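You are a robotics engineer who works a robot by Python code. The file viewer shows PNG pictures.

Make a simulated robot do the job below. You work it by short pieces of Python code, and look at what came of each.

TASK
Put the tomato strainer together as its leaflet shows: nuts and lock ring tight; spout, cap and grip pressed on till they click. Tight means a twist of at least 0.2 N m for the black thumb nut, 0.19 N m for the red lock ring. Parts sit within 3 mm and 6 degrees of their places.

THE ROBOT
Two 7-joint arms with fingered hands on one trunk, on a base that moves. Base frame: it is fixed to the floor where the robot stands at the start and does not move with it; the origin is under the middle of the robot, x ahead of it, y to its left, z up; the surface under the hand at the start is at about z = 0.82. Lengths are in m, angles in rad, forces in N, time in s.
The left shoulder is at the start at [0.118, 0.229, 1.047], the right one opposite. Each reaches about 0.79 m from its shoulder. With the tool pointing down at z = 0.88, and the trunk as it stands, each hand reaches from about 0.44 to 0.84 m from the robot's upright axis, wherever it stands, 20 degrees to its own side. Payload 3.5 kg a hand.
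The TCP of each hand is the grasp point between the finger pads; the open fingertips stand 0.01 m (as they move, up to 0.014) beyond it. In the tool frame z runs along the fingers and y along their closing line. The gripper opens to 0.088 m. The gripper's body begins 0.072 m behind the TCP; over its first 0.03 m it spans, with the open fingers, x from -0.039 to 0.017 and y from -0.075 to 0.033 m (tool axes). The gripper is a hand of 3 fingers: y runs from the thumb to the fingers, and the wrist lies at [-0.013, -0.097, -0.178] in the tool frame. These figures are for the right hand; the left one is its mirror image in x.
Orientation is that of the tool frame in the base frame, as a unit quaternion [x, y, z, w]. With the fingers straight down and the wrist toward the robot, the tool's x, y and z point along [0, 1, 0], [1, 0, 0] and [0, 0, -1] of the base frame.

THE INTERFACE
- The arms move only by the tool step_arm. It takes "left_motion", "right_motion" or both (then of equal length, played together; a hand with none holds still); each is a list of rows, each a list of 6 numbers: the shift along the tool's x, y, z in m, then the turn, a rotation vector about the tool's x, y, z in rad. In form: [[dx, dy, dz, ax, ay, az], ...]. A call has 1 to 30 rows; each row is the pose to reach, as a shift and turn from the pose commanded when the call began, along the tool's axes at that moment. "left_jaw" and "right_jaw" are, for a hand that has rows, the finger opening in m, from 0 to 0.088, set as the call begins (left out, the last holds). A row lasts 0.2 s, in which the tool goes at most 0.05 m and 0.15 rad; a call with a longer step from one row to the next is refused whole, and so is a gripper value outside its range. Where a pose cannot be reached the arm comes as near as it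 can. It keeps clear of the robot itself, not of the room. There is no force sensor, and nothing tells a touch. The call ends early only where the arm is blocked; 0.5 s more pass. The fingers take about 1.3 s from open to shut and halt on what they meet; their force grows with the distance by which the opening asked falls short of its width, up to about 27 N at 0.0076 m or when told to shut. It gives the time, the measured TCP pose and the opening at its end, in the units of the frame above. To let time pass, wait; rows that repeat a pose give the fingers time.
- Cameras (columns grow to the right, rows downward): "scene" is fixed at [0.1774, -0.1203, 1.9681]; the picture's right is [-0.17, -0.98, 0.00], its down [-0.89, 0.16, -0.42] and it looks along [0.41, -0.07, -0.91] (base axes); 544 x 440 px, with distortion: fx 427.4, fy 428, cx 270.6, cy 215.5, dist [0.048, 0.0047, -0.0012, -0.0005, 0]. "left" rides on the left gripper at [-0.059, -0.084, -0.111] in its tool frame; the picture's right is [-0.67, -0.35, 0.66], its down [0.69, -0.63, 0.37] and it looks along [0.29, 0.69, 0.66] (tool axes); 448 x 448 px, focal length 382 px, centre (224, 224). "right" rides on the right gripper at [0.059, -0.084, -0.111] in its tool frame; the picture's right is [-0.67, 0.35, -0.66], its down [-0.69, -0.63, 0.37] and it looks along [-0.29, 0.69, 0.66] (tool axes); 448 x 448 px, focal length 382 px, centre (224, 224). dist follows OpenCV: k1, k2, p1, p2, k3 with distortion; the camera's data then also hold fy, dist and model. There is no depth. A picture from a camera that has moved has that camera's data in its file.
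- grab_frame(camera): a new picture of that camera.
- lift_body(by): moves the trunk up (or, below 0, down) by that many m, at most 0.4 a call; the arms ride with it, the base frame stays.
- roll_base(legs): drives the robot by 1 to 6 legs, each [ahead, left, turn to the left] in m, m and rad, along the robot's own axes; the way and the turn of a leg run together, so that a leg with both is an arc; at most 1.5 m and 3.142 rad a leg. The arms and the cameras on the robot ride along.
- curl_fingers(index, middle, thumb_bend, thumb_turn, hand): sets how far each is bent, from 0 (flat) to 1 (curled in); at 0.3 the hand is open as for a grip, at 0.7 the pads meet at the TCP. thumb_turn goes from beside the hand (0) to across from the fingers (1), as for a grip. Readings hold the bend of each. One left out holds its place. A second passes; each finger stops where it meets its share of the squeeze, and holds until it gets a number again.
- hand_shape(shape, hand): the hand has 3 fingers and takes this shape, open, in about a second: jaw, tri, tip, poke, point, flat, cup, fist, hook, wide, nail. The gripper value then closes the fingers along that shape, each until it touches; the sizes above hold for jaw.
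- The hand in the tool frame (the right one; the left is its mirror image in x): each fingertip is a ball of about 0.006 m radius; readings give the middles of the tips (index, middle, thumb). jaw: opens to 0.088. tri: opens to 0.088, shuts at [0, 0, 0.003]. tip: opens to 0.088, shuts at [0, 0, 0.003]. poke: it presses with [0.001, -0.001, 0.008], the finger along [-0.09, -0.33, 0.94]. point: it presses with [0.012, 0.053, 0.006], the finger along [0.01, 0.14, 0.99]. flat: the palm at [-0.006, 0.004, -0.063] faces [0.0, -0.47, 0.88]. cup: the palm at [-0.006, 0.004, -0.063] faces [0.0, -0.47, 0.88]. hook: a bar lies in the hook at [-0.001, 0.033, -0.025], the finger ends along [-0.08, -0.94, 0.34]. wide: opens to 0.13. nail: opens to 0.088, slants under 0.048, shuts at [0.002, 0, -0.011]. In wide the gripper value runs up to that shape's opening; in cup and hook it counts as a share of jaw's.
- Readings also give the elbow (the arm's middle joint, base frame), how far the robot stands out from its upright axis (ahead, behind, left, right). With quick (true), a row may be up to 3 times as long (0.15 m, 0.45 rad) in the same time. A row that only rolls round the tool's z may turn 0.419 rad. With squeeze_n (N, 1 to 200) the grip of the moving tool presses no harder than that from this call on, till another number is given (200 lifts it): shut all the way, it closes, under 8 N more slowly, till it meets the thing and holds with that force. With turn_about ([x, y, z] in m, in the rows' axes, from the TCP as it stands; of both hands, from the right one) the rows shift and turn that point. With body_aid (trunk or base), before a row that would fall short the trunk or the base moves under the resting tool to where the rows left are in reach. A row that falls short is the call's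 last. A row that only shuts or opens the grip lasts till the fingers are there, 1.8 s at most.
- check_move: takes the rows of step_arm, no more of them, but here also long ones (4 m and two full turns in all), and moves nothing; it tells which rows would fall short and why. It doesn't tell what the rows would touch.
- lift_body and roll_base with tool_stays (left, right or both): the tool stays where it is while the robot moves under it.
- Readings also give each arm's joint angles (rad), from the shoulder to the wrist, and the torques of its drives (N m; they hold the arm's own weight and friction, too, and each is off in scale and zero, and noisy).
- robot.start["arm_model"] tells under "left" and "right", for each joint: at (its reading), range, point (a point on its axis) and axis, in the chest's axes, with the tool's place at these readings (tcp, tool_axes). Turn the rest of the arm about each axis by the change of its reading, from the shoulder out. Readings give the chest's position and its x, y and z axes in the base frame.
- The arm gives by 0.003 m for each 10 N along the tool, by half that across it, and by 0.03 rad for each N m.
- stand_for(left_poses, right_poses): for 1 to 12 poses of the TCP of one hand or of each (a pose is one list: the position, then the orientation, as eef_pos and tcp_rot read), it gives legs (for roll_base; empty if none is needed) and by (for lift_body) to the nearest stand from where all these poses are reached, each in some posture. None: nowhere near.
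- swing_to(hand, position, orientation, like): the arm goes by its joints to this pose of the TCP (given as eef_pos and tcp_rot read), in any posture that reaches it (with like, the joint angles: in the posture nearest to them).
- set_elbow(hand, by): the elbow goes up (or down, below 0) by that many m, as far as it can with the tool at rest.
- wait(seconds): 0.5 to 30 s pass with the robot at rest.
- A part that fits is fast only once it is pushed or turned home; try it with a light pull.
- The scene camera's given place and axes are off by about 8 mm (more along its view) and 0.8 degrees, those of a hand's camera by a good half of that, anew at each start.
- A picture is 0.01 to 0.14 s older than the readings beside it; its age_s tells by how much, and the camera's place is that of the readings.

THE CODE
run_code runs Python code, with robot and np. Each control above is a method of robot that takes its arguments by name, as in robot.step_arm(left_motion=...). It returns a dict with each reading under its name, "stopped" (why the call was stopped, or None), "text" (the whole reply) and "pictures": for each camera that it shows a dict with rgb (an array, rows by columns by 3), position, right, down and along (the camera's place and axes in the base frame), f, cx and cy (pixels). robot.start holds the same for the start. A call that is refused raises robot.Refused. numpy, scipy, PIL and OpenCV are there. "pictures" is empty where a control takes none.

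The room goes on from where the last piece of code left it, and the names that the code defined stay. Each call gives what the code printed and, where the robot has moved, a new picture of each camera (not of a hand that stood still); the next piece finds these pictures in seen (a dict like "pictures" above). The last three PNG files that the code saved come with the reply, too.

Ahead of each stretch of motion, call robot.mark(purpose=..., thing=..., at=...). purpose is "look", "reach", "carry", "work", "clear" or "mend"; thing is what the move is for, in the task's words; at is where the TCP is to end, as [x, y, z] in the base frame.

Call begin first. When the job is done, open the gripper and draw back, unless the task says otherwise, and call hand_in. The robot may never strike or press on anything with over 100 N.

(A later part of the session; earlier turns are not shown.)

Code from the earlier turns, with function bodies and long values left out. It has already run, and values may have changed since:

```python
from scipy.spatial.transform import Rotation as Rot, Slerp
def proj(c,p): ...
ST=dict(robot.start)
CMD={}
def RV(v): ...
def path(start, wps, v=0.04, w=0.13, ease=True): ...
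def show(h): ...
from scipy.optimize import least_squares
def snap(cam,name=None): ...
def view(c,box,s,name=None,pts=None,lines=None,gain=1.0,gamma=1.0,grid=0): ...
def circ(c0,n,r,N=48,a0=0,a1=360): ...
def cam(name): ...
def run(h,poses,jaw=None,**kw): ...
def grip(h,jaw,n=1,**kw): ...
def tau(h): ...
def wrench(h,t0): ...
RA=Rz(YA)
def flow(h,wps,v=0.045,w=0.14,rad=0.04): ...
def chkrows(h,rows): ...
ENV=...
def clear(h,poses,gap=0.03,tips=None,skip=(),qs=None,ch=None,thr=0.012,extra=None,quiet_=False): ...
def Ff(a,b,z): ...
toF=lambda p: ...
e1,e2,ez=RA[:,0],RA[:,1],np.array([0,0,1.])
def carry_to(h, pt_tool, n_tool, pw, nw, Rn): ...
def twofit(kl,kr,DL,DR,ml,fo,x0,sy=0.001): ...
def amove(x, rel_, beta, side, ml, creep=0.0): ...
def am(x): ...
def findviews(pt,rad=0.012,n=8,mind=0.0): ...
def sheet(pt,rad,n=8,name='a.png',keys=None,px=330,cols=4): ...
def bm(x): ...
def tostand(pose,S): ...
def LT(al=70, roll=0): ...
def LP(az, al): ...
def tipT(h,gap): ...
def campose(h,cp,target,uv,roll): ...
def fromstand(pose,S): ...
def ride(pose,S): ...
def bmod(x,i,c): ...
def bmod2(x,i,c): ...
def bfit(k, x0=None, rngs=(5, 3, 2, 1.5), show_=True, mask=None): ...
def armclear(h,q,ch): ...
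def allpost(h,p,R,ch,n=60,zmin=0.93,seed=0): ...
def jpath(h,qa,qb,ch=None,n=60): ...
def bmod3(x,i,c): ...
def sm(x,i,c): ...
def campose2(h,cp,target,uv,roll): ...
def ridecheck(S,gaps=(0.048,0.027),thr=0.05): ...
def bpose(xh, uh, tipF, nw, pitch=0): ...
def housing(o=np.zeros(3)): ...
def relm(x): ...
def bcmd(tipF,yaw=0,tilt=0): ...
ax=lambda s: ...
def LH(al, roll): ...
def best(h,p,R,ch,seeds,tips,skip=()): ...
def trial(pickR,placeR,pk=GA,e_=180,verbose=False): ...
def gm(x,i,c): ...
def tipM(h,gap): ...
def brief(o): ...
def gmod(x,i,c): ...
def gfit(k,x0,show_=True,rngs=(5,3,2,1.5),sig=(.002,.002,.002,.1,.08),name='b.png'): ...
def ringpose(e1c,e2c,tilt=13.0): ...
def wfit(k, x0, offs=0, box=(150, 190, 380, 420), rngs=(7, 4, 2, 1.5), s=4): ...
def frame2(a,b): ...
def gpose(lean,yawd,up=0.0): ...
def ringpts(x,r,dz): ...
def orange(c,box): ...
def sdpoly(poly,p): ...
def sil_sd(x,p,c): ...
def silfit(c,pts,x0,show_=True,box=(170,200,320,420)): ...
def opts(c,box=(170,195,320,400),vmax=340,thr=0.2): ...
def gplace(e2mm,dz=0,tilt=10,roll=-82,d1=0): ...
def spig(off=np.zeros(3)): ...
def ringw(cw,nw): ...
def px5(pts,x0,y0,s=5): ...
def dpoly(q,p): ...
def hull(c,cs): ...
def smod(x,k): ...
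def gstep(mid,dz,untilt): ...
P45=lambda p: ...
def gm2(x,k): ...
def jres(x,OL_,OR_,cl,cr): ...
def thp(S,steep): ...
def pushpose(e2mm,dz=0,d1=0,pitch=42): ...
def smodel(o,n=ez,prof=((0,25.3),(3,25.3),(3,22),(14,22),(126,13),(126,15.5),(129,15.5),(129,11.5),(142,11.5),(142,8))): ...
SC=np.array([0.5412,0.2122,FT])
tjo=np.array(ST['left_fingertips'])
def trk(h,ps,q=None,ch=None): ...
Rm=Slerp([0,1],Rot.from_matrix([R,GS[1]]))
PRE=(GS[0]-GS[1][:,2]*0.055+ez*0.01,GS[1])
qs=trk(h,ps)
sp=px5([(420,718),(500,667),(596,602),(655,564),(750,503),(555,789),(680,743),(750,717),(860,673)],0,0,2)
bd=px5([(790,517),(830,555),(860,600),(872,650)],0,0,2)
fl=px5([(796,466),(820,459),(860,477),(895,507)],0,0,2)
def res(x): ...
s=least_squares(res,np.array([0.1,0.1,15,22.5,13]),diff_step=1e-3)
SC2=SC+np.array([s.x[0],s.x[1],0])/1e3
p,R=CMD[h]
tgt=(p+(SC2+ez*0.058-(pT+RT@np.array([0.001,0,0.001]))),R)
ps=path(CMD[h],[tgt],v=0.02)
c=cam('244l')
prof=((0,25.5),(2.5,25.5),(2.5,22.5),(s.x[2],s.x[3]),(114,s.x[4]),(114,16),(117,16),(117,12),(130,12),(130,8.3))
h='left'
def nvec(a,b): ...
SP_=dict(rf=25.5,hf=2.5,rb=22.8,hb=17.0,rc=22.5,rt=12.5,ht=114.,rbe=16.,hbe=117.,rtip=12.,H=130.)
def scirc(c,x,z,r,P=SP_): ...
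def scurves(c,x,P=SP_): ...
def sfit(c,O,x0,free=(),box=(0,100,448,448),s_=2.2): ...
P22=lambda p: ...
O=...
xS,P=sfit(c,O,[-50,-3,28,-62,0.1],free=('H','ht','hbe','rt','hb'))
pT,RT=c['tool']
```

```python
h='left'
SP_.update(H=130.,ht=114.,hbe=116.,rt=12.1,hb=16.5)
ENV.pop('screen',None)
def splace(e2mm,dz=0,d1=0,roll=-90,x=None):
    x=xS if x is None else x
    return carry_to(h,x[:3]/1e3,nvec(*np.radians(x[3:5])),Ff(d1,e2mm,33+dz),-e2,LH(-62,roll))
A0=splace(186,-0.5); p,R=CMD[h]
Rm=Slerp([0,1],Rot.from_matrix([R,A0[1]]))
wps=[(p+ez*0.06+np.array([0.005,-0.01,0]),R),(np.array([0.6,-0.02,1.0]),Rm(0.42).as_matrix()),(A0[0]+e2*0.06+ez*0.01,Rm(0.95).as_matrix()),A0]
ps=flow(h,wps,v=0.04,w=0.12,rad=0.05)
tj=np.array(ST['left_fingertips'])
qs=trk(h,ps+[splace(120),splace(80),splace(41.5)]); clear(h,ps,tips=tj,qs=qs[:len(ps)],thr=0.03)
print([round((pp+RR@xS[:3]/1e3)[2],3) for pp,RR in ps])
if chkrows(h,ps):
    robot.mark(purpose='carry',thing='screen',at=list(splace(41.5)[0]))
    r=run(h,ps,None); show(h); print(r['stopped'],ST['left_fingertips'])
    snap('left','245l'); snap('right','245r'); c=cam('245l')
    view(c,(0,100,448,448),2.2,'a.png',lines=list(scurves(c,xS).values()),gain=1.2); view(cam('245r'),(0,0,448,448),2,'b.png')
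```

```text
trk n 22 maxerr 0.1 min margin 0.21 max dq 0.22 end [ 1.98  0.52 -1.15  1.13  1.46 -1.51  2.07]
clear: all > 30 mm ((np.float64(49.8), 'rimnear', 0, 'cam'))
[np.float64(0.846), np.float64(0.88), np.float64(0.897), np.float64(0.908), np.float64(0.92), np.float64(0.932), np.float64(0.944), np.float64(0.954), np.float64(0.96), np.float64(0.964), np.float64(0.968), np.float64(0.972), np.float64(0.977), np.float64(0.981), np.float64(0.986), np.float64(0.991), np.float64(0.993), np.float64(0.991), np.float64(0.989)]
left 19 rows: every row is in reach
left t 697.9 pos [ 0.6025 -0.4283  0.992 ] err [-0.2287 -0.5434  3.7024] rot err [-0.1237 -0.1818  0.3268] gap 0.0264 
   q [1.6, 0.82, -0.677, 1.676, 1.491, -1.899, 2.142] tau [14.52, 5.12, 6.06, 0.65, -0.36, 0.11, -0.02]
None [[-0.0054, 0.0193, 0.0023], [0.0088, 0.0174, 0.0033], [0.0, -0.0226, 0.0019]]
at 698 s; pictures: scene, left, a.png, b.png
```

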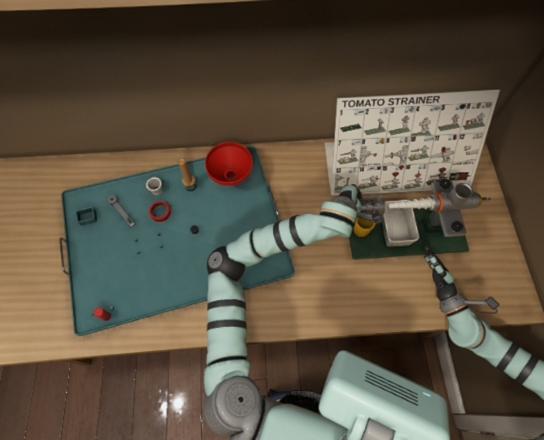

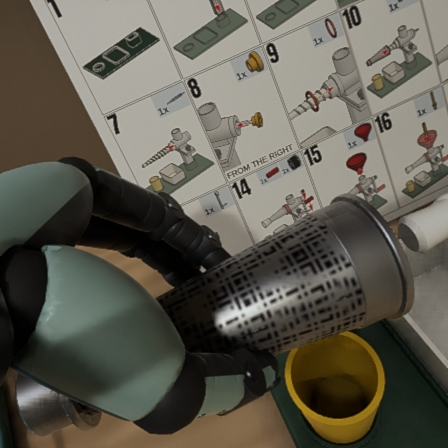

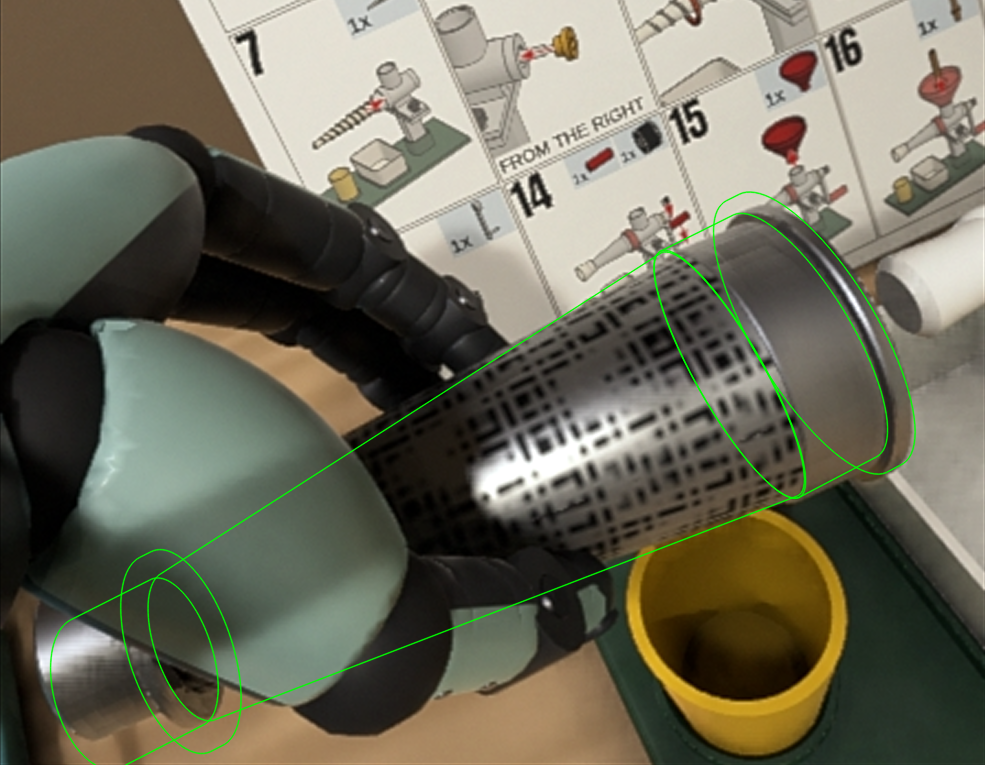

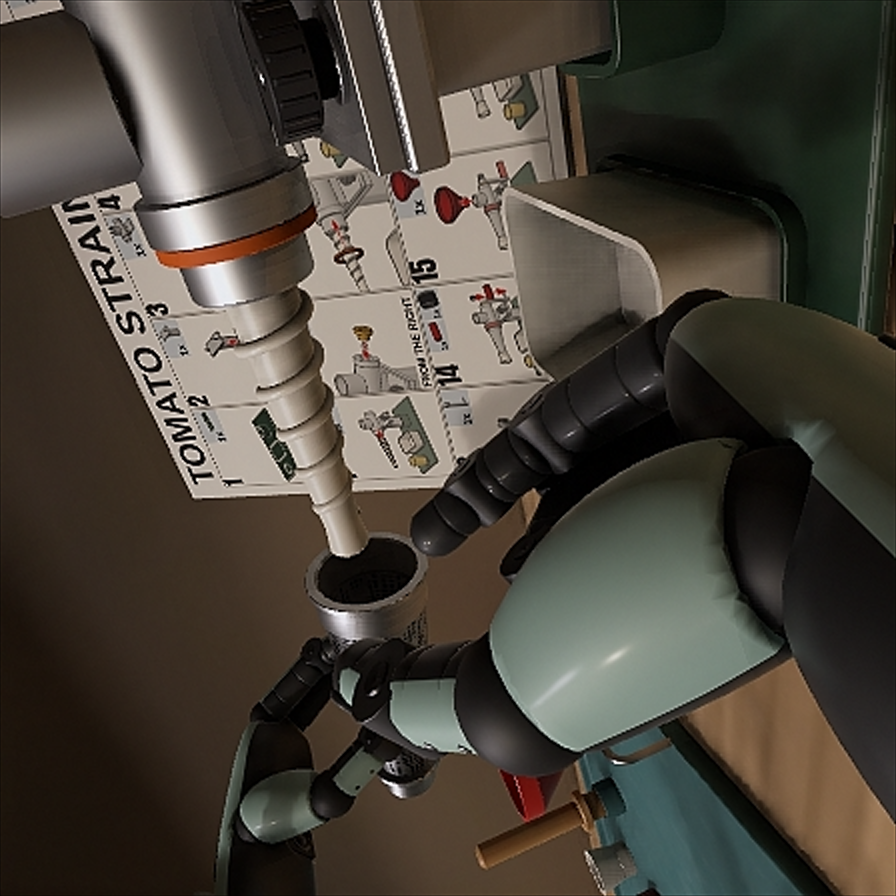

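```python
cr=cam('245r')
view(c,(290,180,448,340),6,'b.png',gain=1.2,grid=10); view(cr,(130,250,250,410),6,'c.png',gain=1.4,grid=10)
O=dict(cone=P22([(345,438),(430,391),(510,345),(580,304),(655,258),(620,561),(700,533),(790,500)]),band=P22([(690,243),(720,228),(835,484),(865,471)]),btop=P22([(700,272),(745,322),(785,395),(806,460)]),fl=P22([(735,215),(765,205),(820,240),(870,305),(905,385),(912,440),(890,475)]),tip=P22([(36,610),(40,665),(62,725),(100,736),(140,724)]),bead=P22([(185,727),(215,715)]))
xS2,P=sfit(c,O,xS,free=())
pT,RT=c['tool']; print(toF(pT+RT@xS2[:3]/1e3), RA.T@RT@nvec(*np.radians(xS2[3:5])))
```

```text
sfit [-49.04  -3.31  29.03 -57.86   0.8 ] rms 1.19 sd [0.2  0.26 0.5  0.38 0.19]
tips radial [np.float64(21.9), np.float64(21.8), np.float64(20.3)] height [np.float64(51.5), np.float64(62.9), np.float64(55.7)]
[  0.4829 185.1064  32.4046] [-0.0117 -0.9973 -0.0718]
at 698 s; pictures: b.png, c.png, a.png
```

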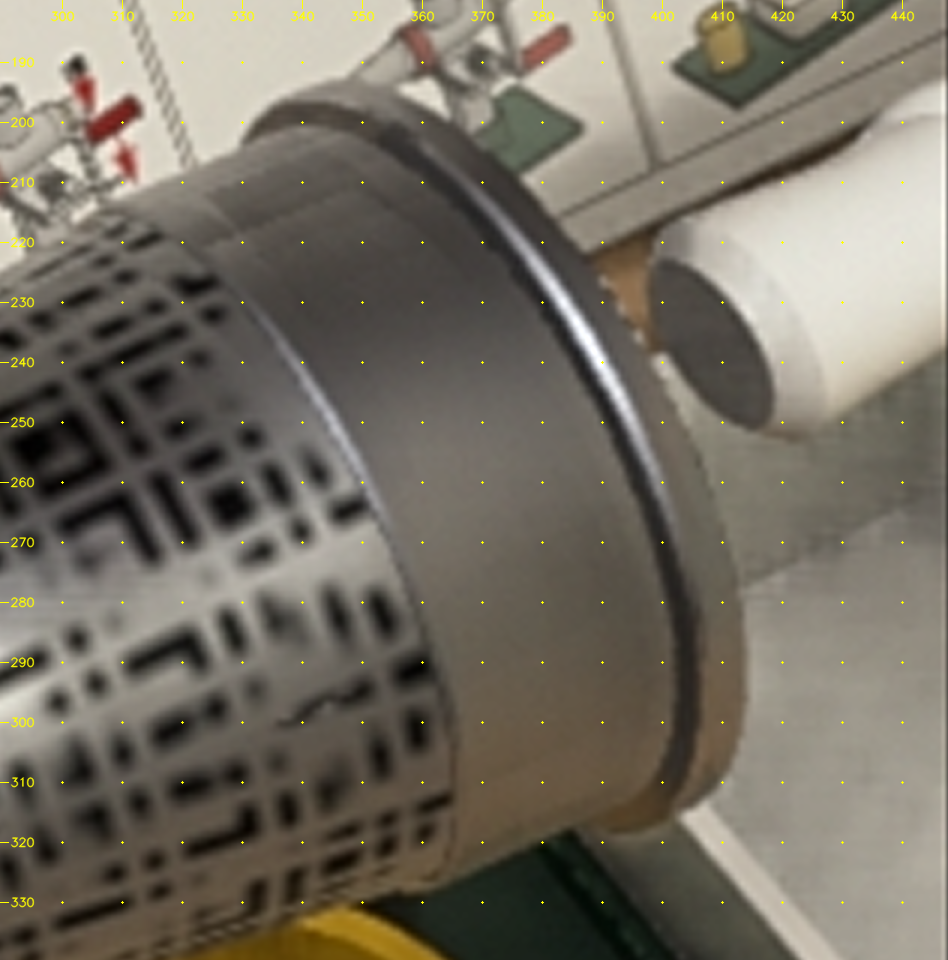

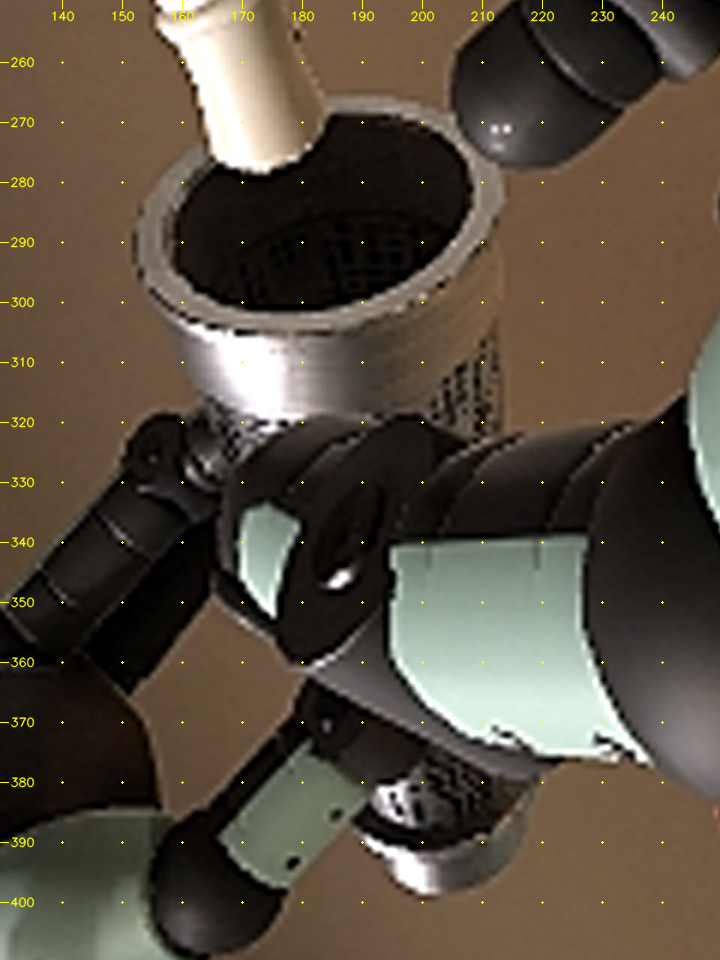

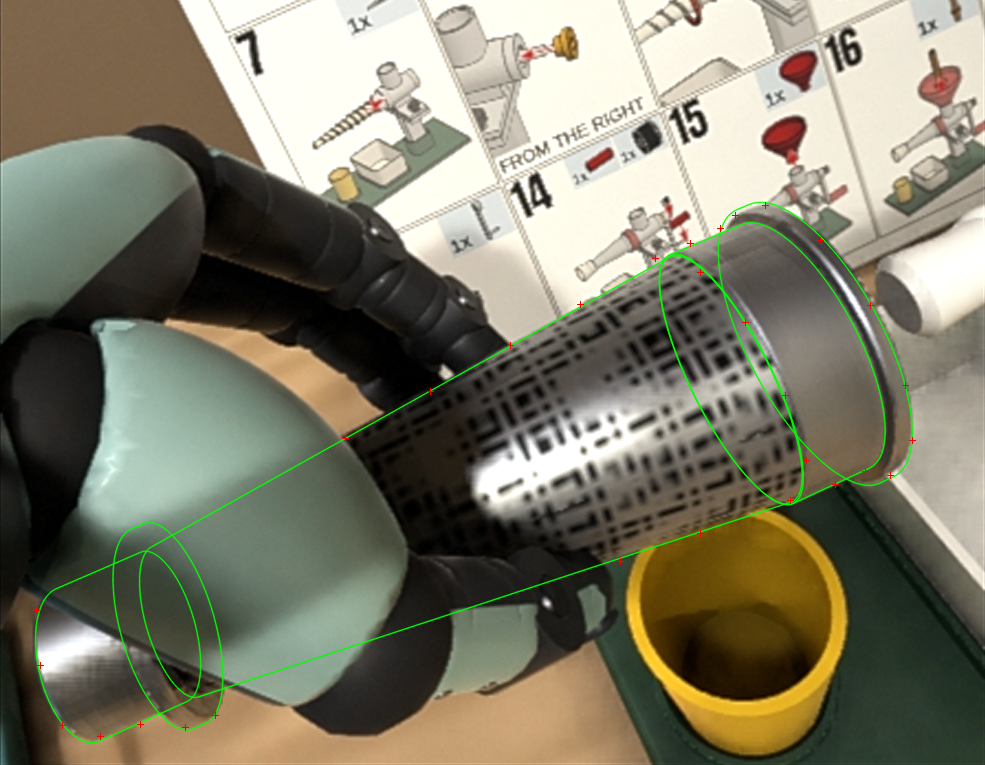

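```python
cl=c
P6=lambda p:px5(p,290,180,6)
OLs=dict(cone=np.vstack([P22([(345,438),(430,391),(510,345),(620,561),(700,533)]),P6([(10,268),(110,212),(200,938),(380,895)])]),band=P6([(140,192),(230,155),(460,882),(570,830)]),btop=P6([(185,240),(300,375),(375,505),(435,660),(455,780)]),fl=P6([(250,128),(320,84),(400,90),(490,150),(580,250),(660,375),(720,520),(746,670),(728,775),(660,830)]),tip=P22([(36,610),(40,665),(62,725),(100,736),(140,724)]),bead=P22([(185,727),(215,715)]))
ORs=dict(fo=np.array([(152.3,290),(155,298),(165,303.8),(178,305.3),(195,302),(207,294),(213.3,283),(211,274),(200,266.8),(190,265.5),(161,275.5)]),fi=np.array([(158.5,290),(165,298.5),(178,301.8),(195,298.5),(205,290),(208.3,281),(204,272),(191,268.3)]),tip=np.array([(194.5,396),(202,399),(212,396),(217,388)]))
def res(y):
    P=dict(SP_); P.update(rf=y[9],hf=y[10],rb=y[11],rc=y[11]-0.2); K=scurves(cl,y[:5],P)
    o=[dpoly(K[k],p_) for k,p_ in OLs.items()]
    off=RA@y[5:8]/1e3; C=lambda z,r:scirc(cl,y[:5],z,r)+off
    o+=[dpoly(proj(cr,C(0,y[9]-0.3)),ORs['fo']),dpoly(proj(cr,C(0,y[8])),ORs['fi']),dpoly(hull(cr,[C(116,12),C(130,12)]),ORs['tip'])]
    return np.r_[np.concatenate(o),(y[5:8]-[2,2,0])/2*0.5,(y[9]-25.5)*1.5,(y[11]-22.8)]
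s=least_squares(res,np.r_[xS2,1,1,0.1,20.8,25.5,3,22.8],diff_step=1e-3,loss='soft_l1',f_scale=0.7); print(s.x.round(2),np.std(s.fun).round(2),(np.sqrt(np.diag(np.linalg.inv(s.jac.T@s.jac)))*0.5).round(2))
xS2=s.x[:5].copy(); print(toF(pT+RT@xS2[:3]/1e3), RA.T@RT@nvec(*np.radians(xS2[3:5])))
print(s.fun.round(1))
```

```text
[-48.52  -2.1   31.42 -55.89  -0.19   0.62  -0.05   0.4   20.97  25.52   1.36  23.11] 0.73 [0.14 0.21 0.27 0.17 0.14 0.89 0.84 0.29 0.26 0.14 0.49 0.1 ]
[  1.7083 184.4384  30.0561] [ 0.0056 -0.9944 -0.106 ]
[ 0.6  0.6 -0.  -1.2 -0.3  0.7 -0.2  3.9  1.4 -0.4 -0.4 -0.8 -0.7 -0.5  0.1  0.1  0.4  1.1  0.   0.4 -0.4 -0.4 -0.2 -0.3 -0.   0.4  0.4 -0.  -0.7  0.8 -0.7
  1.6 -1.   0.5 -0.3  0.1  0.3  0.   0.   0.4 -0.1 -0.3 -0.3  0.2  0.3  0.  -0.8 -0.5  0.3  0.9 -0.1 -0.3  0.7  0.5 -0.6 -0.   0.1 -0.1 -0.3 -0.5  0.1  0.
  0.3]
at 698 s; pictures: none, as the robot has not moved
```

```python
h='left'
SP_.update(rb=23.0,rc=22.8,hf=2.0)
xS=xS2.copy()
def rot_y(x,da):
    y=x.copy(); piv=np.array([0,0,2.]); y[:3]=piv+RV(np.array([0,np.radians(da),0]))@(x[:3]-piv); y[3]+=da; return y
xp=rot_y(xS,0.8); print(xp)
ps=[splace(e,dz,0,x=xp) for e,dz in ((176,-0.5),(155,-0.3),(128,0),(100,0),(78,0),(67,0))]
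ps[0]=(ps[0][0],Slerp([0,1],Rot.from_matrix([CMD[h][1],ps[0][1]]))(0.6).as_matrix())
t0=tau(h)
r=run(h,ps,None); show(h); print(r['stopped'],ST['left_fingertips'])
snap('left','246l'); snap('right','246r'); cl=c=cam('246l'); cr=cam('246r')
view(c,(0,100,448,448),2.2,'a.png',lines=list(scurves(c,xp).values()),gain=1.2); view(c,(290,160,448,340),5.5,'b.png',gain=1.3); view(cr,(60,80,260,330),4,'c.png',gain=1.3)
```

```text
[-48.1085  -2.0958  32.0924 -55.0935  -0.1876]
left t 699.7 pos [ 0.5872 -0.5466  0.9901] err [-1.1595 -1.9199  1.3106] rot err [ 0.2901 -0.103   0.179 ] gap 0.0264 
   q [1.71, 0.518, -0.735, 1.356, 1.239, -1.702, 2.107] tau [16.28, 4.65, 5.55, 1.34, -0.42, 0.17, 0.04]
None [[-0.0054, 0.0193, 0.0023], [0.0088, 0.0174, 0.0033], [0.0, -0.0226, 0.0019]]
at 700 s; pictures: scene, left, a.png, b.png, c.png
```

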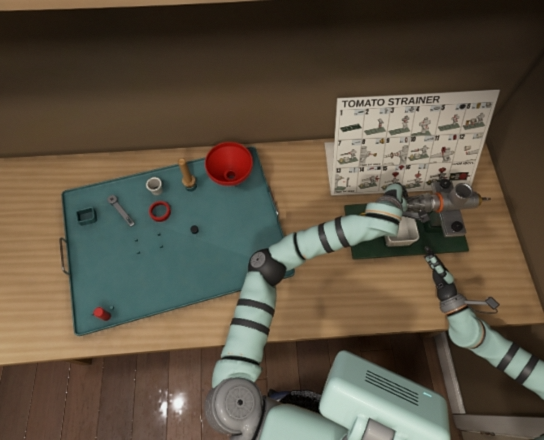

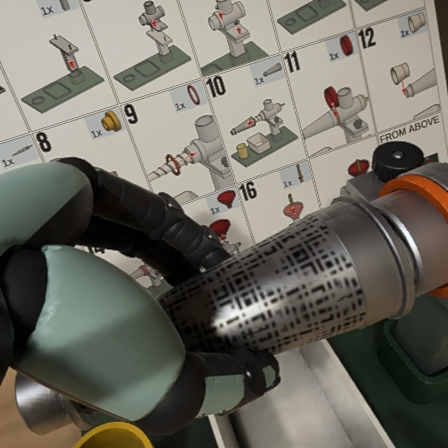

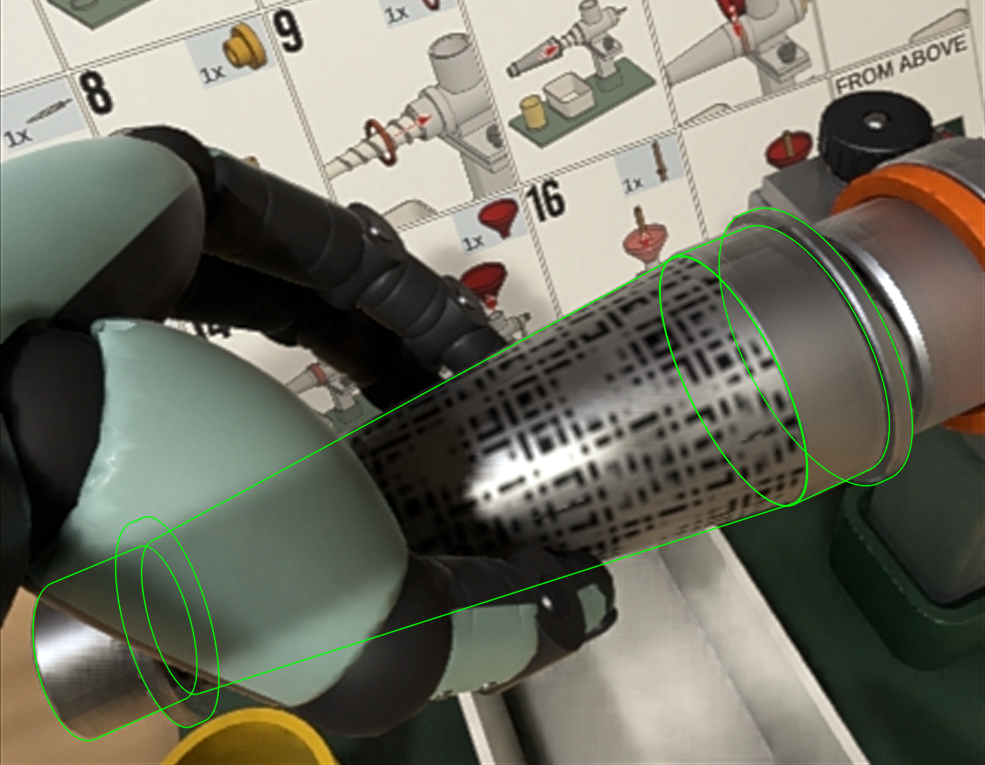

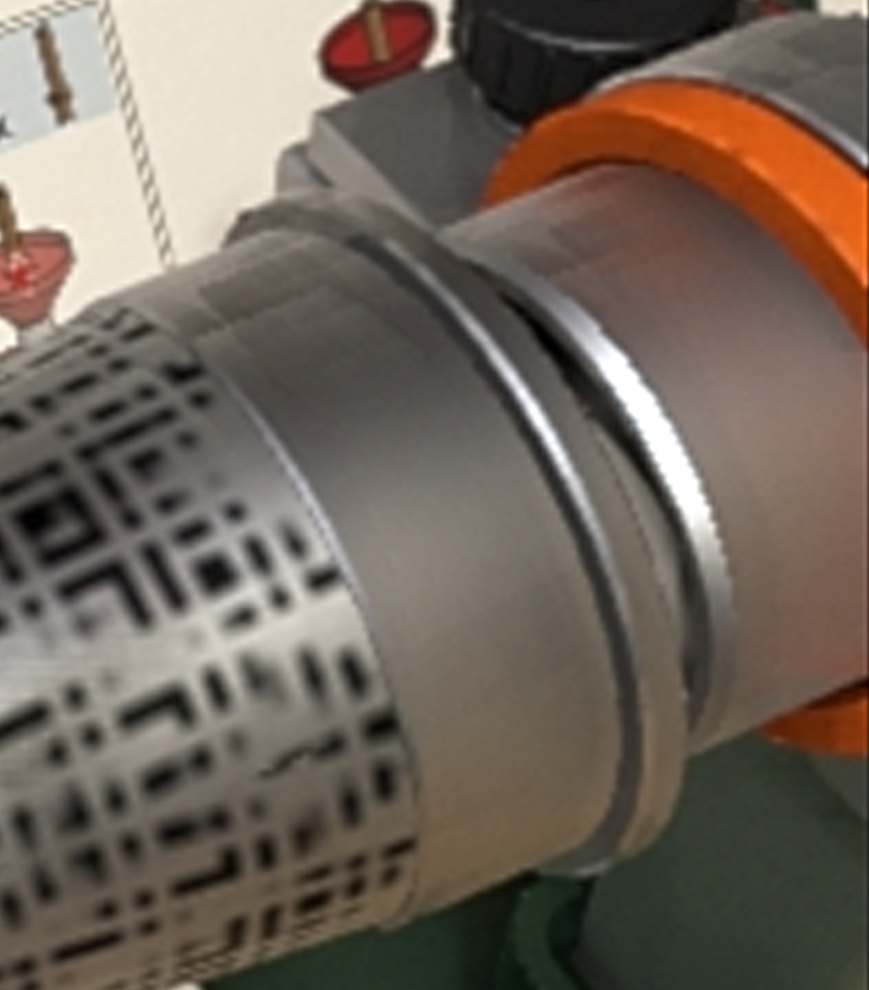

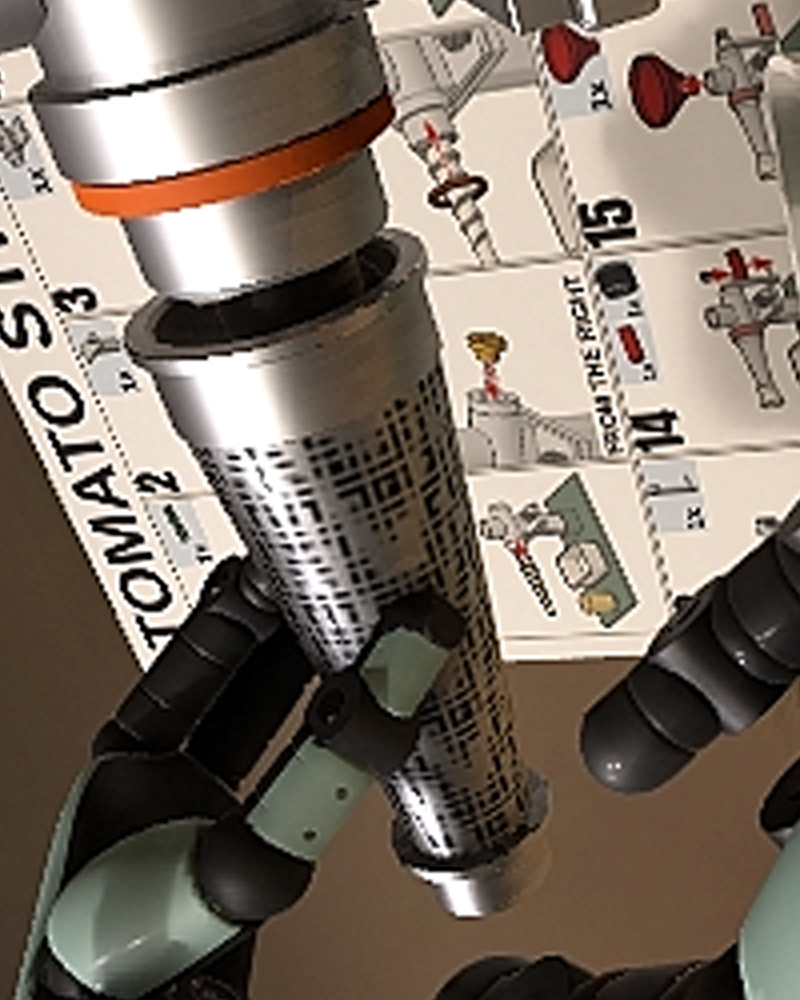

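```python
P55=lambda p:px5(p,290,160,5.5); P4=lambda p:px5(p,60,80,4)
OLs=dict(cone=np.vstack([P22([(345,438),(430,390),(510,344),(620,560),(700,533)]),P55([(10,357),(85,310),(250,975),(370,935)])]),band=P55([(130,288),(215,250),(440,908),(530,873)]),btop=P55([(180,335),(270,440),(335,555),(395,700),(415,820)]),fl=P55([(228,235),(300,192),(380,200),(450,255),(540,345),(600,435),(660,570),(686,720),(670,820),(590,873)]),tip=P22([(35,620),(38,665),(60,722),(95,738),(140,722)]),bead=P22([(185,725),(215,712)]))
OLh=dict(sp=P55([(470,222),(590,168),(700,750),(790,712)]),mo=P55([(520,268),(620,345),(690,460),(730,580),(730,690)]),gi=P55([(620,163),(720,190),(800,260),(860,345)]),go=P55([(487,200),(540,125),(620,85),(700,82),(790,113),(860,170),(800,745),(860,755)]))
ORs=dict(fl=P4([(125,342),(135,313),(160,297),(385,228),(415,238),(428,265),(133,360)]),fi=P4([(153,330),(185,345),(250,335),(320,310),(375,280),(398,252)]),band=P4([(158,385),(185,440),(430,300),(441,360)]),cone=P4([(200,465),(245,555),(315,665),(385,785),(447,400),(475,530),(502,650),(525,770)]),tip=P4([(440,905),(470,917),(520,900),(547,865)]))
ORh=dict(sp=P4([(125,232),(145,280),(373,148),(388,205)]),mo=P4([(165,297),(210,301),(280,285),(350,255)]),cs=P4([(33,100),(57,172),(370,22),(388,85)]),go=P4([(76,185),(83,208),(120,217),(200,203),(300,168),(370,135),(395,110)]))
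def hcurves(c_,o):
    C=lambda e,r:circ(Ff(0,e,33)+RA@o/1e3,e2,r/1e3,N=96); G=lambda e,r:circ(Ff(0,e,32.5)+RA@o/1e3,e2,r/1e3,N=96)
    return dict(sp=hull(c_,[C(56.8,20.23),C(41.5,20.23)]),mo=proj(c_,C(56.8,20.23)),gi=proj(c_,C(41.5,20.5)),go=hull(c_,[G(37.5,25.5),G(41.5,25.5)]),cs=hull(c_,[C(37.1,25.5),C(25.7,25.5)]))
def res(y):
    K=scurves(cl,y[:5]); o=[dpoly(K[k],p_) for k,p_ in OLs.items()]
    K=hcurves(cl,y[5:8]); o+=[dpoly(K[k],p_) for k,p_ in OLh.items()]
    K=hcurves(cr,y[8:11]); o+=[dpoly(K[k],p_) for k,p_ in ORh.items()]
    off=RA@(y[8:11]-y[5:8])/1e3; C=lambda z,r:scirc(cl,y[:5],z,r)+off; P=SP_
    K=dict(fl=hull(cr,[C(0,25.5),C(2,25.5)]),fi=proj(cr,C(0,y[11])),band=hull(cr,[C(2,23),C(16.5,23)]),cone=hull(cr,[C(16.5,22.8),C(114,12.1)]),tip=hull(cr,[C(116,12),C(130,12)]))
    o+=[dpoly(K[k],p_) for k,p_ in ORs.items()]
    return np.r_[np.concatenate(o),(y[8]-0.8)/1.5*0.5]
s=least_squares(res,np.r_[xp,-1,-0.5,-1,0.8,1.2,-1,21],diff_step=1e-3,loss='soft_l1',f_scale=0.7); y=s.x; print(y.round(2),np.std(s.fun).round(2),(np.sqrt(np.diag(np.linalg.inv(s.jac.T@s.jac)))*0.5).round(2))
pT,RT=cl['tool']; relS=toF(pT+RT@y[:3]/1e3)-y[5:8]-[0,0,33]; nS=RA.T@RT@nvec(*np.radians(y[3:5])); print('flange vs spigot',relS,nS); xS=y[:5].copy()
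print(s.fun.round(1))
view(cl,(290,160,448,340),5.5,'a.png',gain=1.3,lines=list(scurves(cl,y[:5]).values())+list(hcurves(cl,y[5:8]).values()))
```

```text
[-48.49  -2.18  31.76 -55.52  -0.18  -1.41   0.39  -0.12   0.41   1.21   0.62  20.33] 0.8 [0.09 0.13 0.17 0.12 0.11 0.15 0.15 0.16 0.58 0.22 0.11 0.28]
flange vs spigot [ 0.5545 64.4376  1.6158] [ 0.003  -1.      0.0022]
[ 0.7  0.1 -0.8 -0.8 -0.3  0.3 -0.7 -0.7 -0.5 -0.7 -1.3 -0.3 -1.4 -0.7 -0.1  0.6  0.7  1.8  0.7  0.9 -0.3  0.8 -0.4 -0.6 -0.5  0.5  0.5  1.  -0.1 -0.  -0.7
  1.  -0.7  1.  -0.   0.7 -0.2  1.2  0.7  0.3  2.5  2.   1.4  0.  -0.7 -0.5 -1.4 -2.2  0.1  0.8  0.1  0.1 -0.4  0.6  0.7  1.1  0.   0.1 -0.2  0.6 -0.3 -1.4
 -1.2 -0.8  0.6 -0.9 -0.3 -0.5  1.3  0.  -0.9 -0.3  0.9  0.8  0.8  0.5 -0.5  0.3 -0.4  0.6  0.7  0.3  0.3 -0.1 -0.9 -1.5 -1.4  0.7 -0.2 -0.3 -0.6 -0.7  0.2
 -1.2  0.3  0.6  0.9  0.3 -0.7 -0.6 -0.5 -0.4  0.3  0.1 -0.1]
at 700 s; pictures: a.png
```

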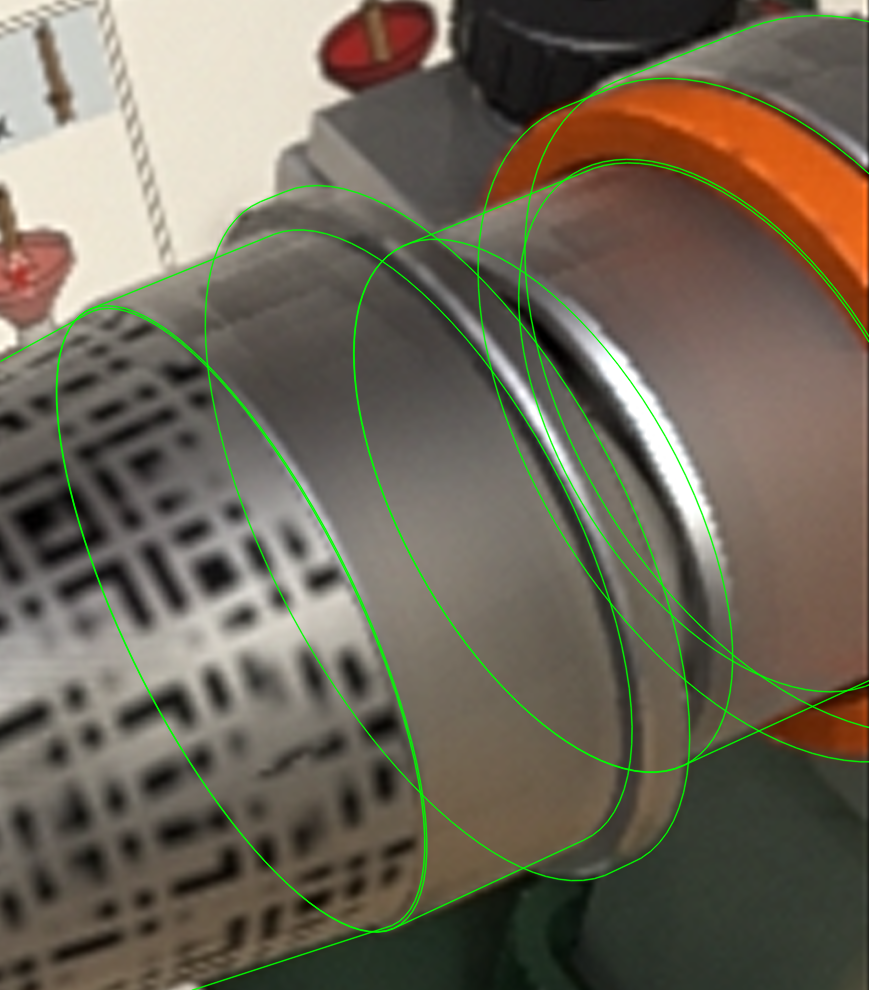

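```python
h='left'
p,R=CMD[h]; base_=p+RA@np.array([-0.55,-64.4,-1.45])/1e3
ps=[(base_+e2*e/1e3,R) for e in (61.5,58.5,55.5,52.5)]
robot.mark(purpose='work',thing='screen',at=list(base_+e2*0.0415))
t0=tau(h)
r=run(h,ps,None); show(h); print(r['stopped'],ST['left_fingertips'],wrench(h,t0))
snap('left','247l'); snap('right','247r'); cl=c=cam('247l'); cr=cam('247r')
view(c,(0,100,448,448),2.2,'a.png',lines=list(scurves(c,xS).values()),gain=1.2); view(cr,(60,80,260,330),4,'c.png',gain=1.3)
```

```text
left t 700.8 pos [ 0.5861 -0.5583  0.9879] err [-0.4172 -1.8505  0.5606] rot err [0.04   0.0128 0.2316] gap 0.0264 
   q [1.726, 0.483, -0.742, 1.304, 1.218, -1.674, 2.091] tau [16.71, 4.2, 5.23, 1.51, -0.44, 0.18, 0.04]
None [[-0.0054, 0.0193, 0.0023], [0.0088, 0.0174, 0.0033], [0.0, -0.0226, 0.0019]] [ 0.6163  1.1723 -0.0238 -0.1402  0.1093 -0.1775]
at 701 s; pictures: scene, left, a.png, c.png
```

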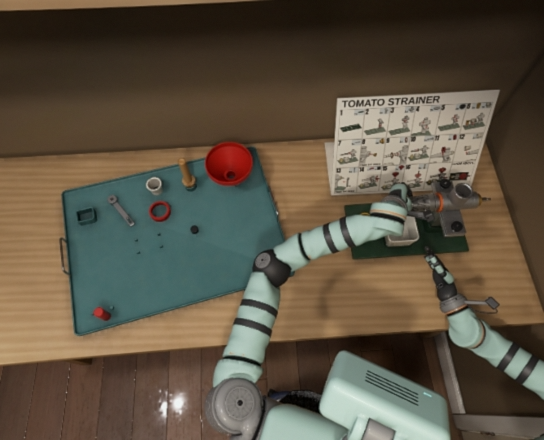

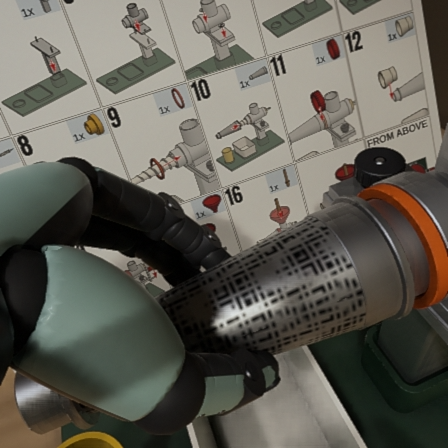

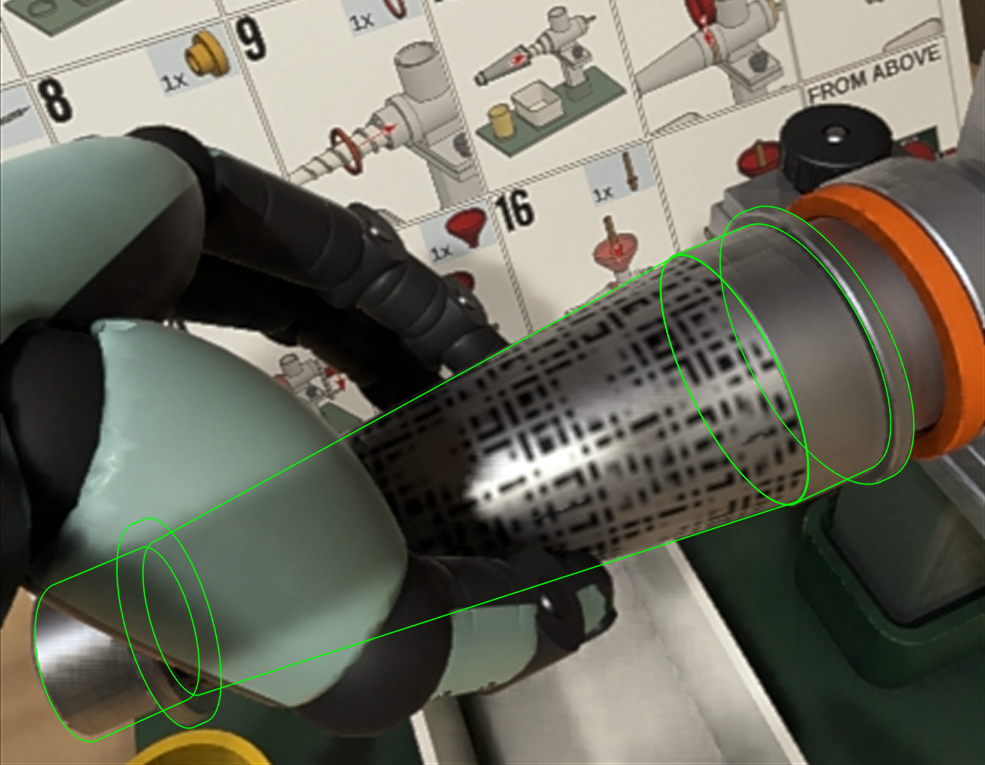

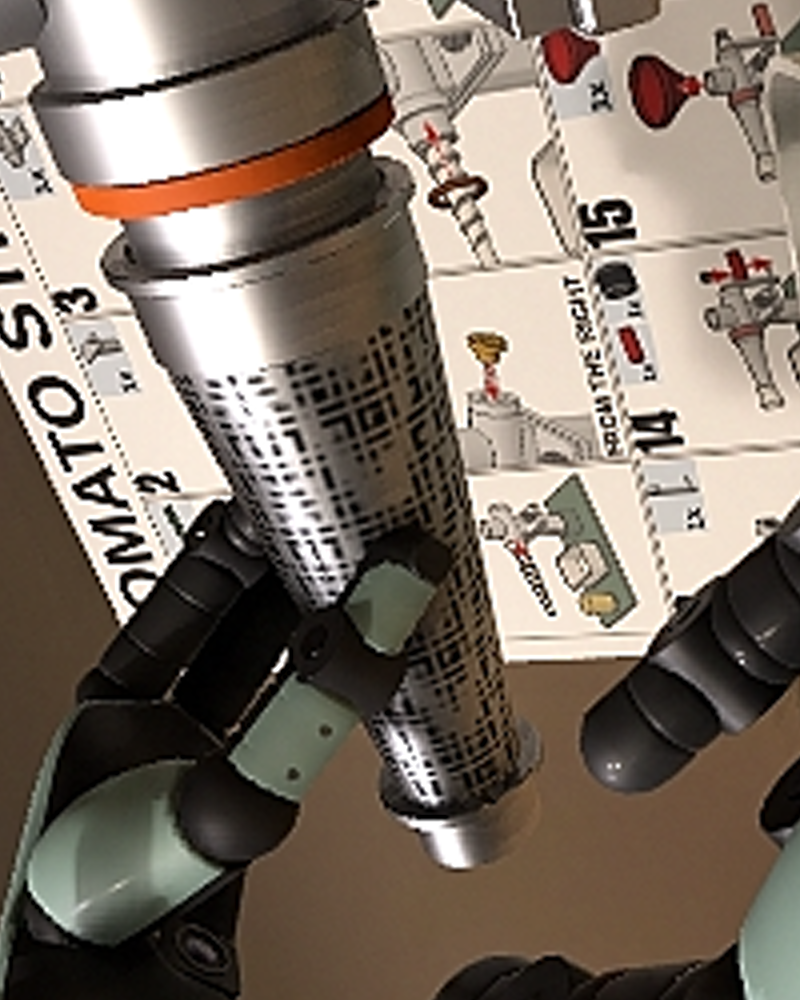

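```python
h='left'
ps=[(base_+e2*e/1e3,R) for e in (49,45.5,42.5,40.3)]
r=run(h,ps,None); show(h); print(r['stopped'],ST['left_fingertips'],wrench(h,t0))
snap('left','248l'); snap('right','248r'); cl=c=cam('248l'); cr=cam('248r')
view(c,(0,100,448,448),2.2,'a.png',gain=1.2); view(cr,(60,80,260,330),4,'c.png',gain=1.3)
```

```text
left t 702.2 pos [ 0.5854 -0.5694  0.9904] err [ 0.211  -0.823   3.0606] rot err [-0.123  -0.1328  0.2828] gap 0.021 
   q [1.745, 0.452, -0.747, 1.253, 1.199, -1.653, 2.077] tau [16.46, 3.18, 4.84, 1.15, 0.03, 0.54, 0.01]
None [[-0.0042, 0.0153, 0.003], [0.0097, 0.0142, 0.0023], [0.0014, -0.0202, 0.0016]] [-0.6628  4.6134  0.7654 -0.3831 -0.303   0.0746]
at 702 s; pictures: scene, left, a.png, c.png
```

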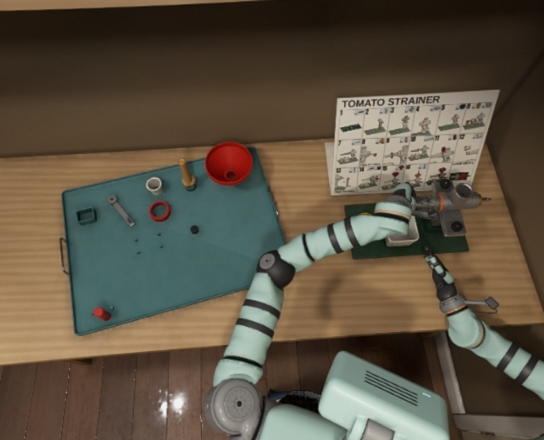

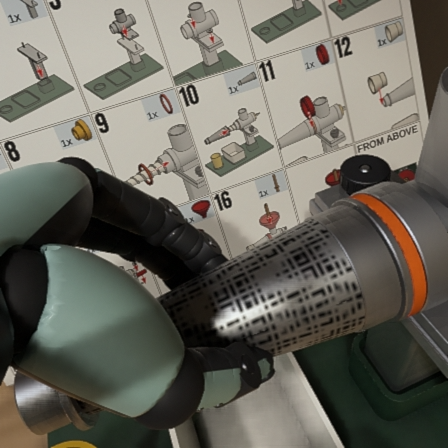

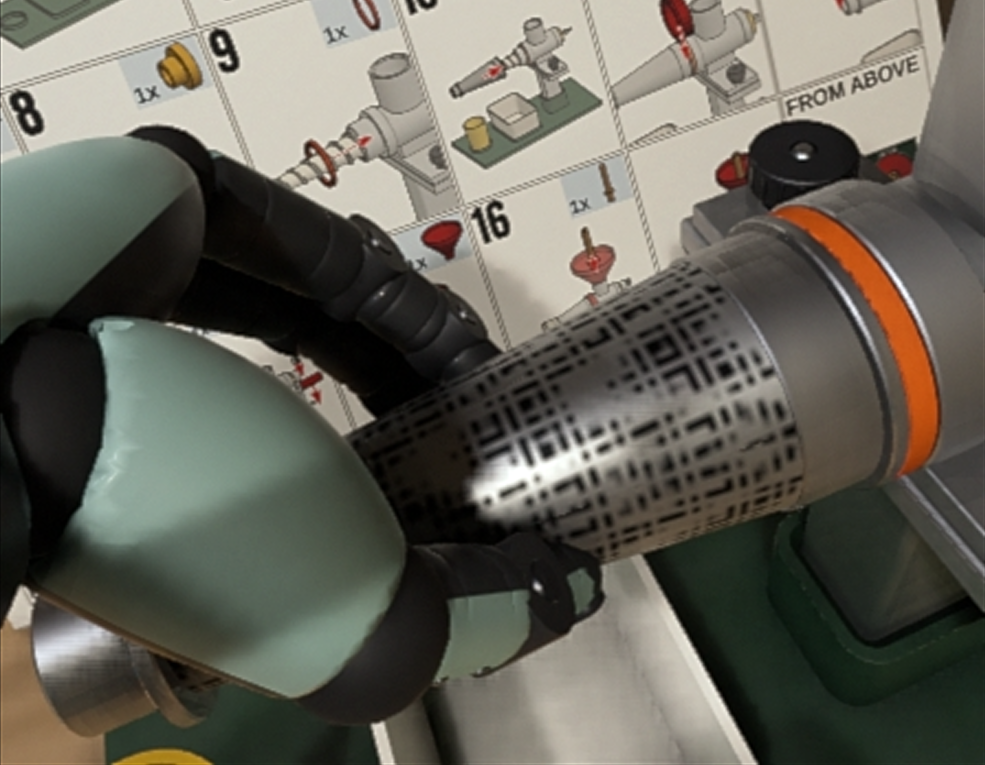

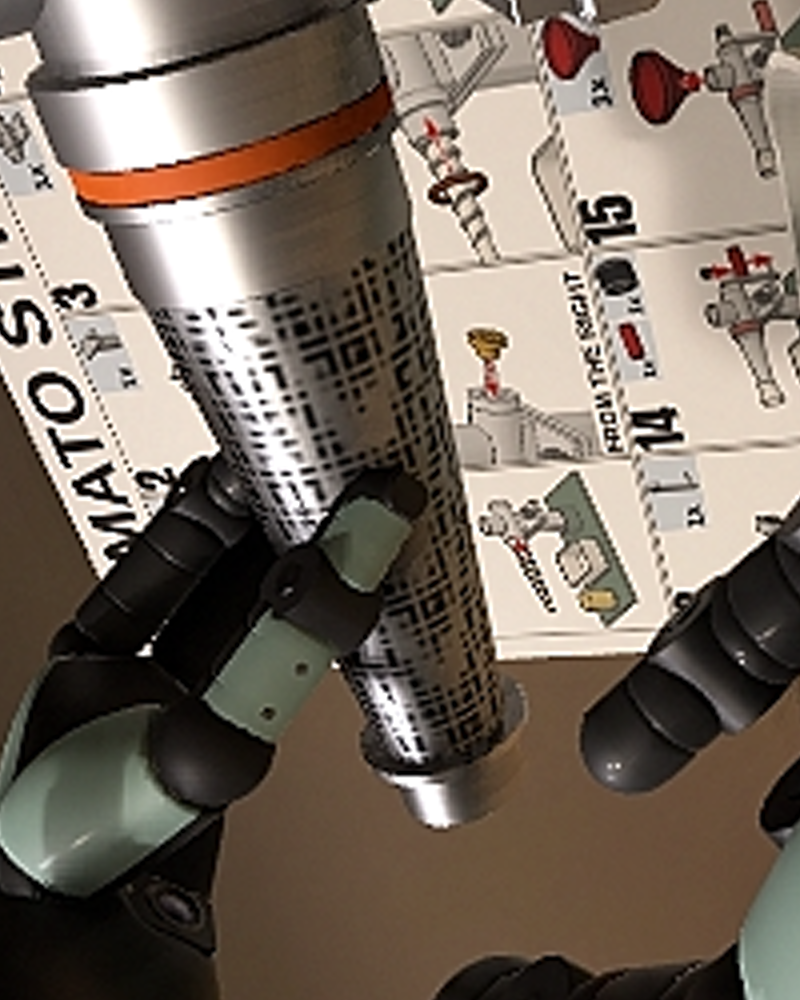

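```python
sheet(np.array([0.7596,0.105,0.835]),0.045,n=8,name='b.png')
for k in ('plate','neck','nutN','nutF','collar','barrel','inlet','auger','ring','spout','post','post00','post01','post10','post11','holder','pusher','crank','crankpin','cap'): print(k,[np.round(x,4).tolist() if isinstance(x,np.ndarray) else x for x in ENV[k]])
```

```text
plate ['b', [0.5725, -0.6685, 0.948], [[0.9941, 0.1089, 0.0], [-0.1089, 0.9941, -0.0], [-0.0, 0.0, 1.0]], (0.078, 0.025, 0.009)]
neck ['b', [0.5725, -0.6685, 0.965], [[0.9941, 0.1089, 0.0], [-0.1089, 0.9941, -0.0], [-0.0, 0.0, 1.0]], (0.012, 0.025, 0.008)]
nutN ['c', (np.float64(0.5108685070302162), np.float64(-0.6617502537591782), np.float64(0.959)), (np.float64(0.5108685070302162), np.float64(-0.6617502537591782), np.float64(0.9744999999999999)), 0.0135, 0.0135]
nutF ['c', (np.float64(0.6341314929697838), np.float64(-0.6752497462408218), np.float64(0.959)), (np.float64(0.6341314929697838), np.float64(-0.6752497462408218), np.float64(0.9744999999999999)), 0.0135, 0.0135]
collar ['c', [0.5756, -0.6401, 0.99], [0.5769, -0.6287, 0.99], 0.0254, 0.0254]
barrel ['c', [0.5669, -0.7192, 0.99], [0.5791, -0.6079, 0.99], 0.022, 0.021]
inlet ['c', [0.5725, -0.6685, 0.99], [0.5725, -0.6685, 1.047], 0.0217, 0.0217]
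auger ['c', [0.5788, -0.6113, 0.99], [0.5909, -0.5005, 0.99], 0.0165, 0.008]
ring ['c', (0.7596, 0.105, 0.82), (0.7596, 0.105, 0.846), 0.0297, 0.0297]
spout ['c', (0.837, 0.1094, 0.82), (0.837, 0.1094, 0.867), 0.016, 0.021]
post ['b', [0.5726, -0.6685, 0.9], [[0.9941, 0.1089, 0.0], [-0.1089, 0.9941, -0.0], [-0.0, 0.0, 1.0]], (0.015, 0.02, 0.045)]
post00 ['c', [0.651, 0.11, 0.82], [0.651, 0.11, 0.85], 0.005, 0.005]
post01 ['c', [0.689, 0.11, 0.82], [0.689, 0.11, 0.85], 0.005, 0.005]
post10 ['c', [0.646, 0.18, 0.82], [0.646, 0.18, 0.85], 0.005, 0.005]
post11 ['c', [0.684, 0.18, 0.82], [0.684, 0.18, 0.85], 0.005, 0.005]
holder ['b', (0.784, 0.316, 0.83), [[0.9954, -0.0958, 0.0], [0.0958, 0.9954, 0.0], [0.0, 0.0, 1.0]], (0.023, 0.028, 0.022)]
pusher ['c', (0.831, 0.008, 0.82), (0.831, 0.008, 0.975), 0.0095, 0.0095]
crank ['c', (0.8225, 0.24, 0.83), (0.737, 0.19, 0.83), 0.007, 0.007]
crankpin ['c', (0.742, 0.193, 0.82), (0.742, 0.193, 0.866), 0.004, 0.004]
cap ['c', (0.684, 0.012, 0.82), (0.684, 0.012, 0.843), 0.011, 0.011]
at 702 s; pictures: b.png
```

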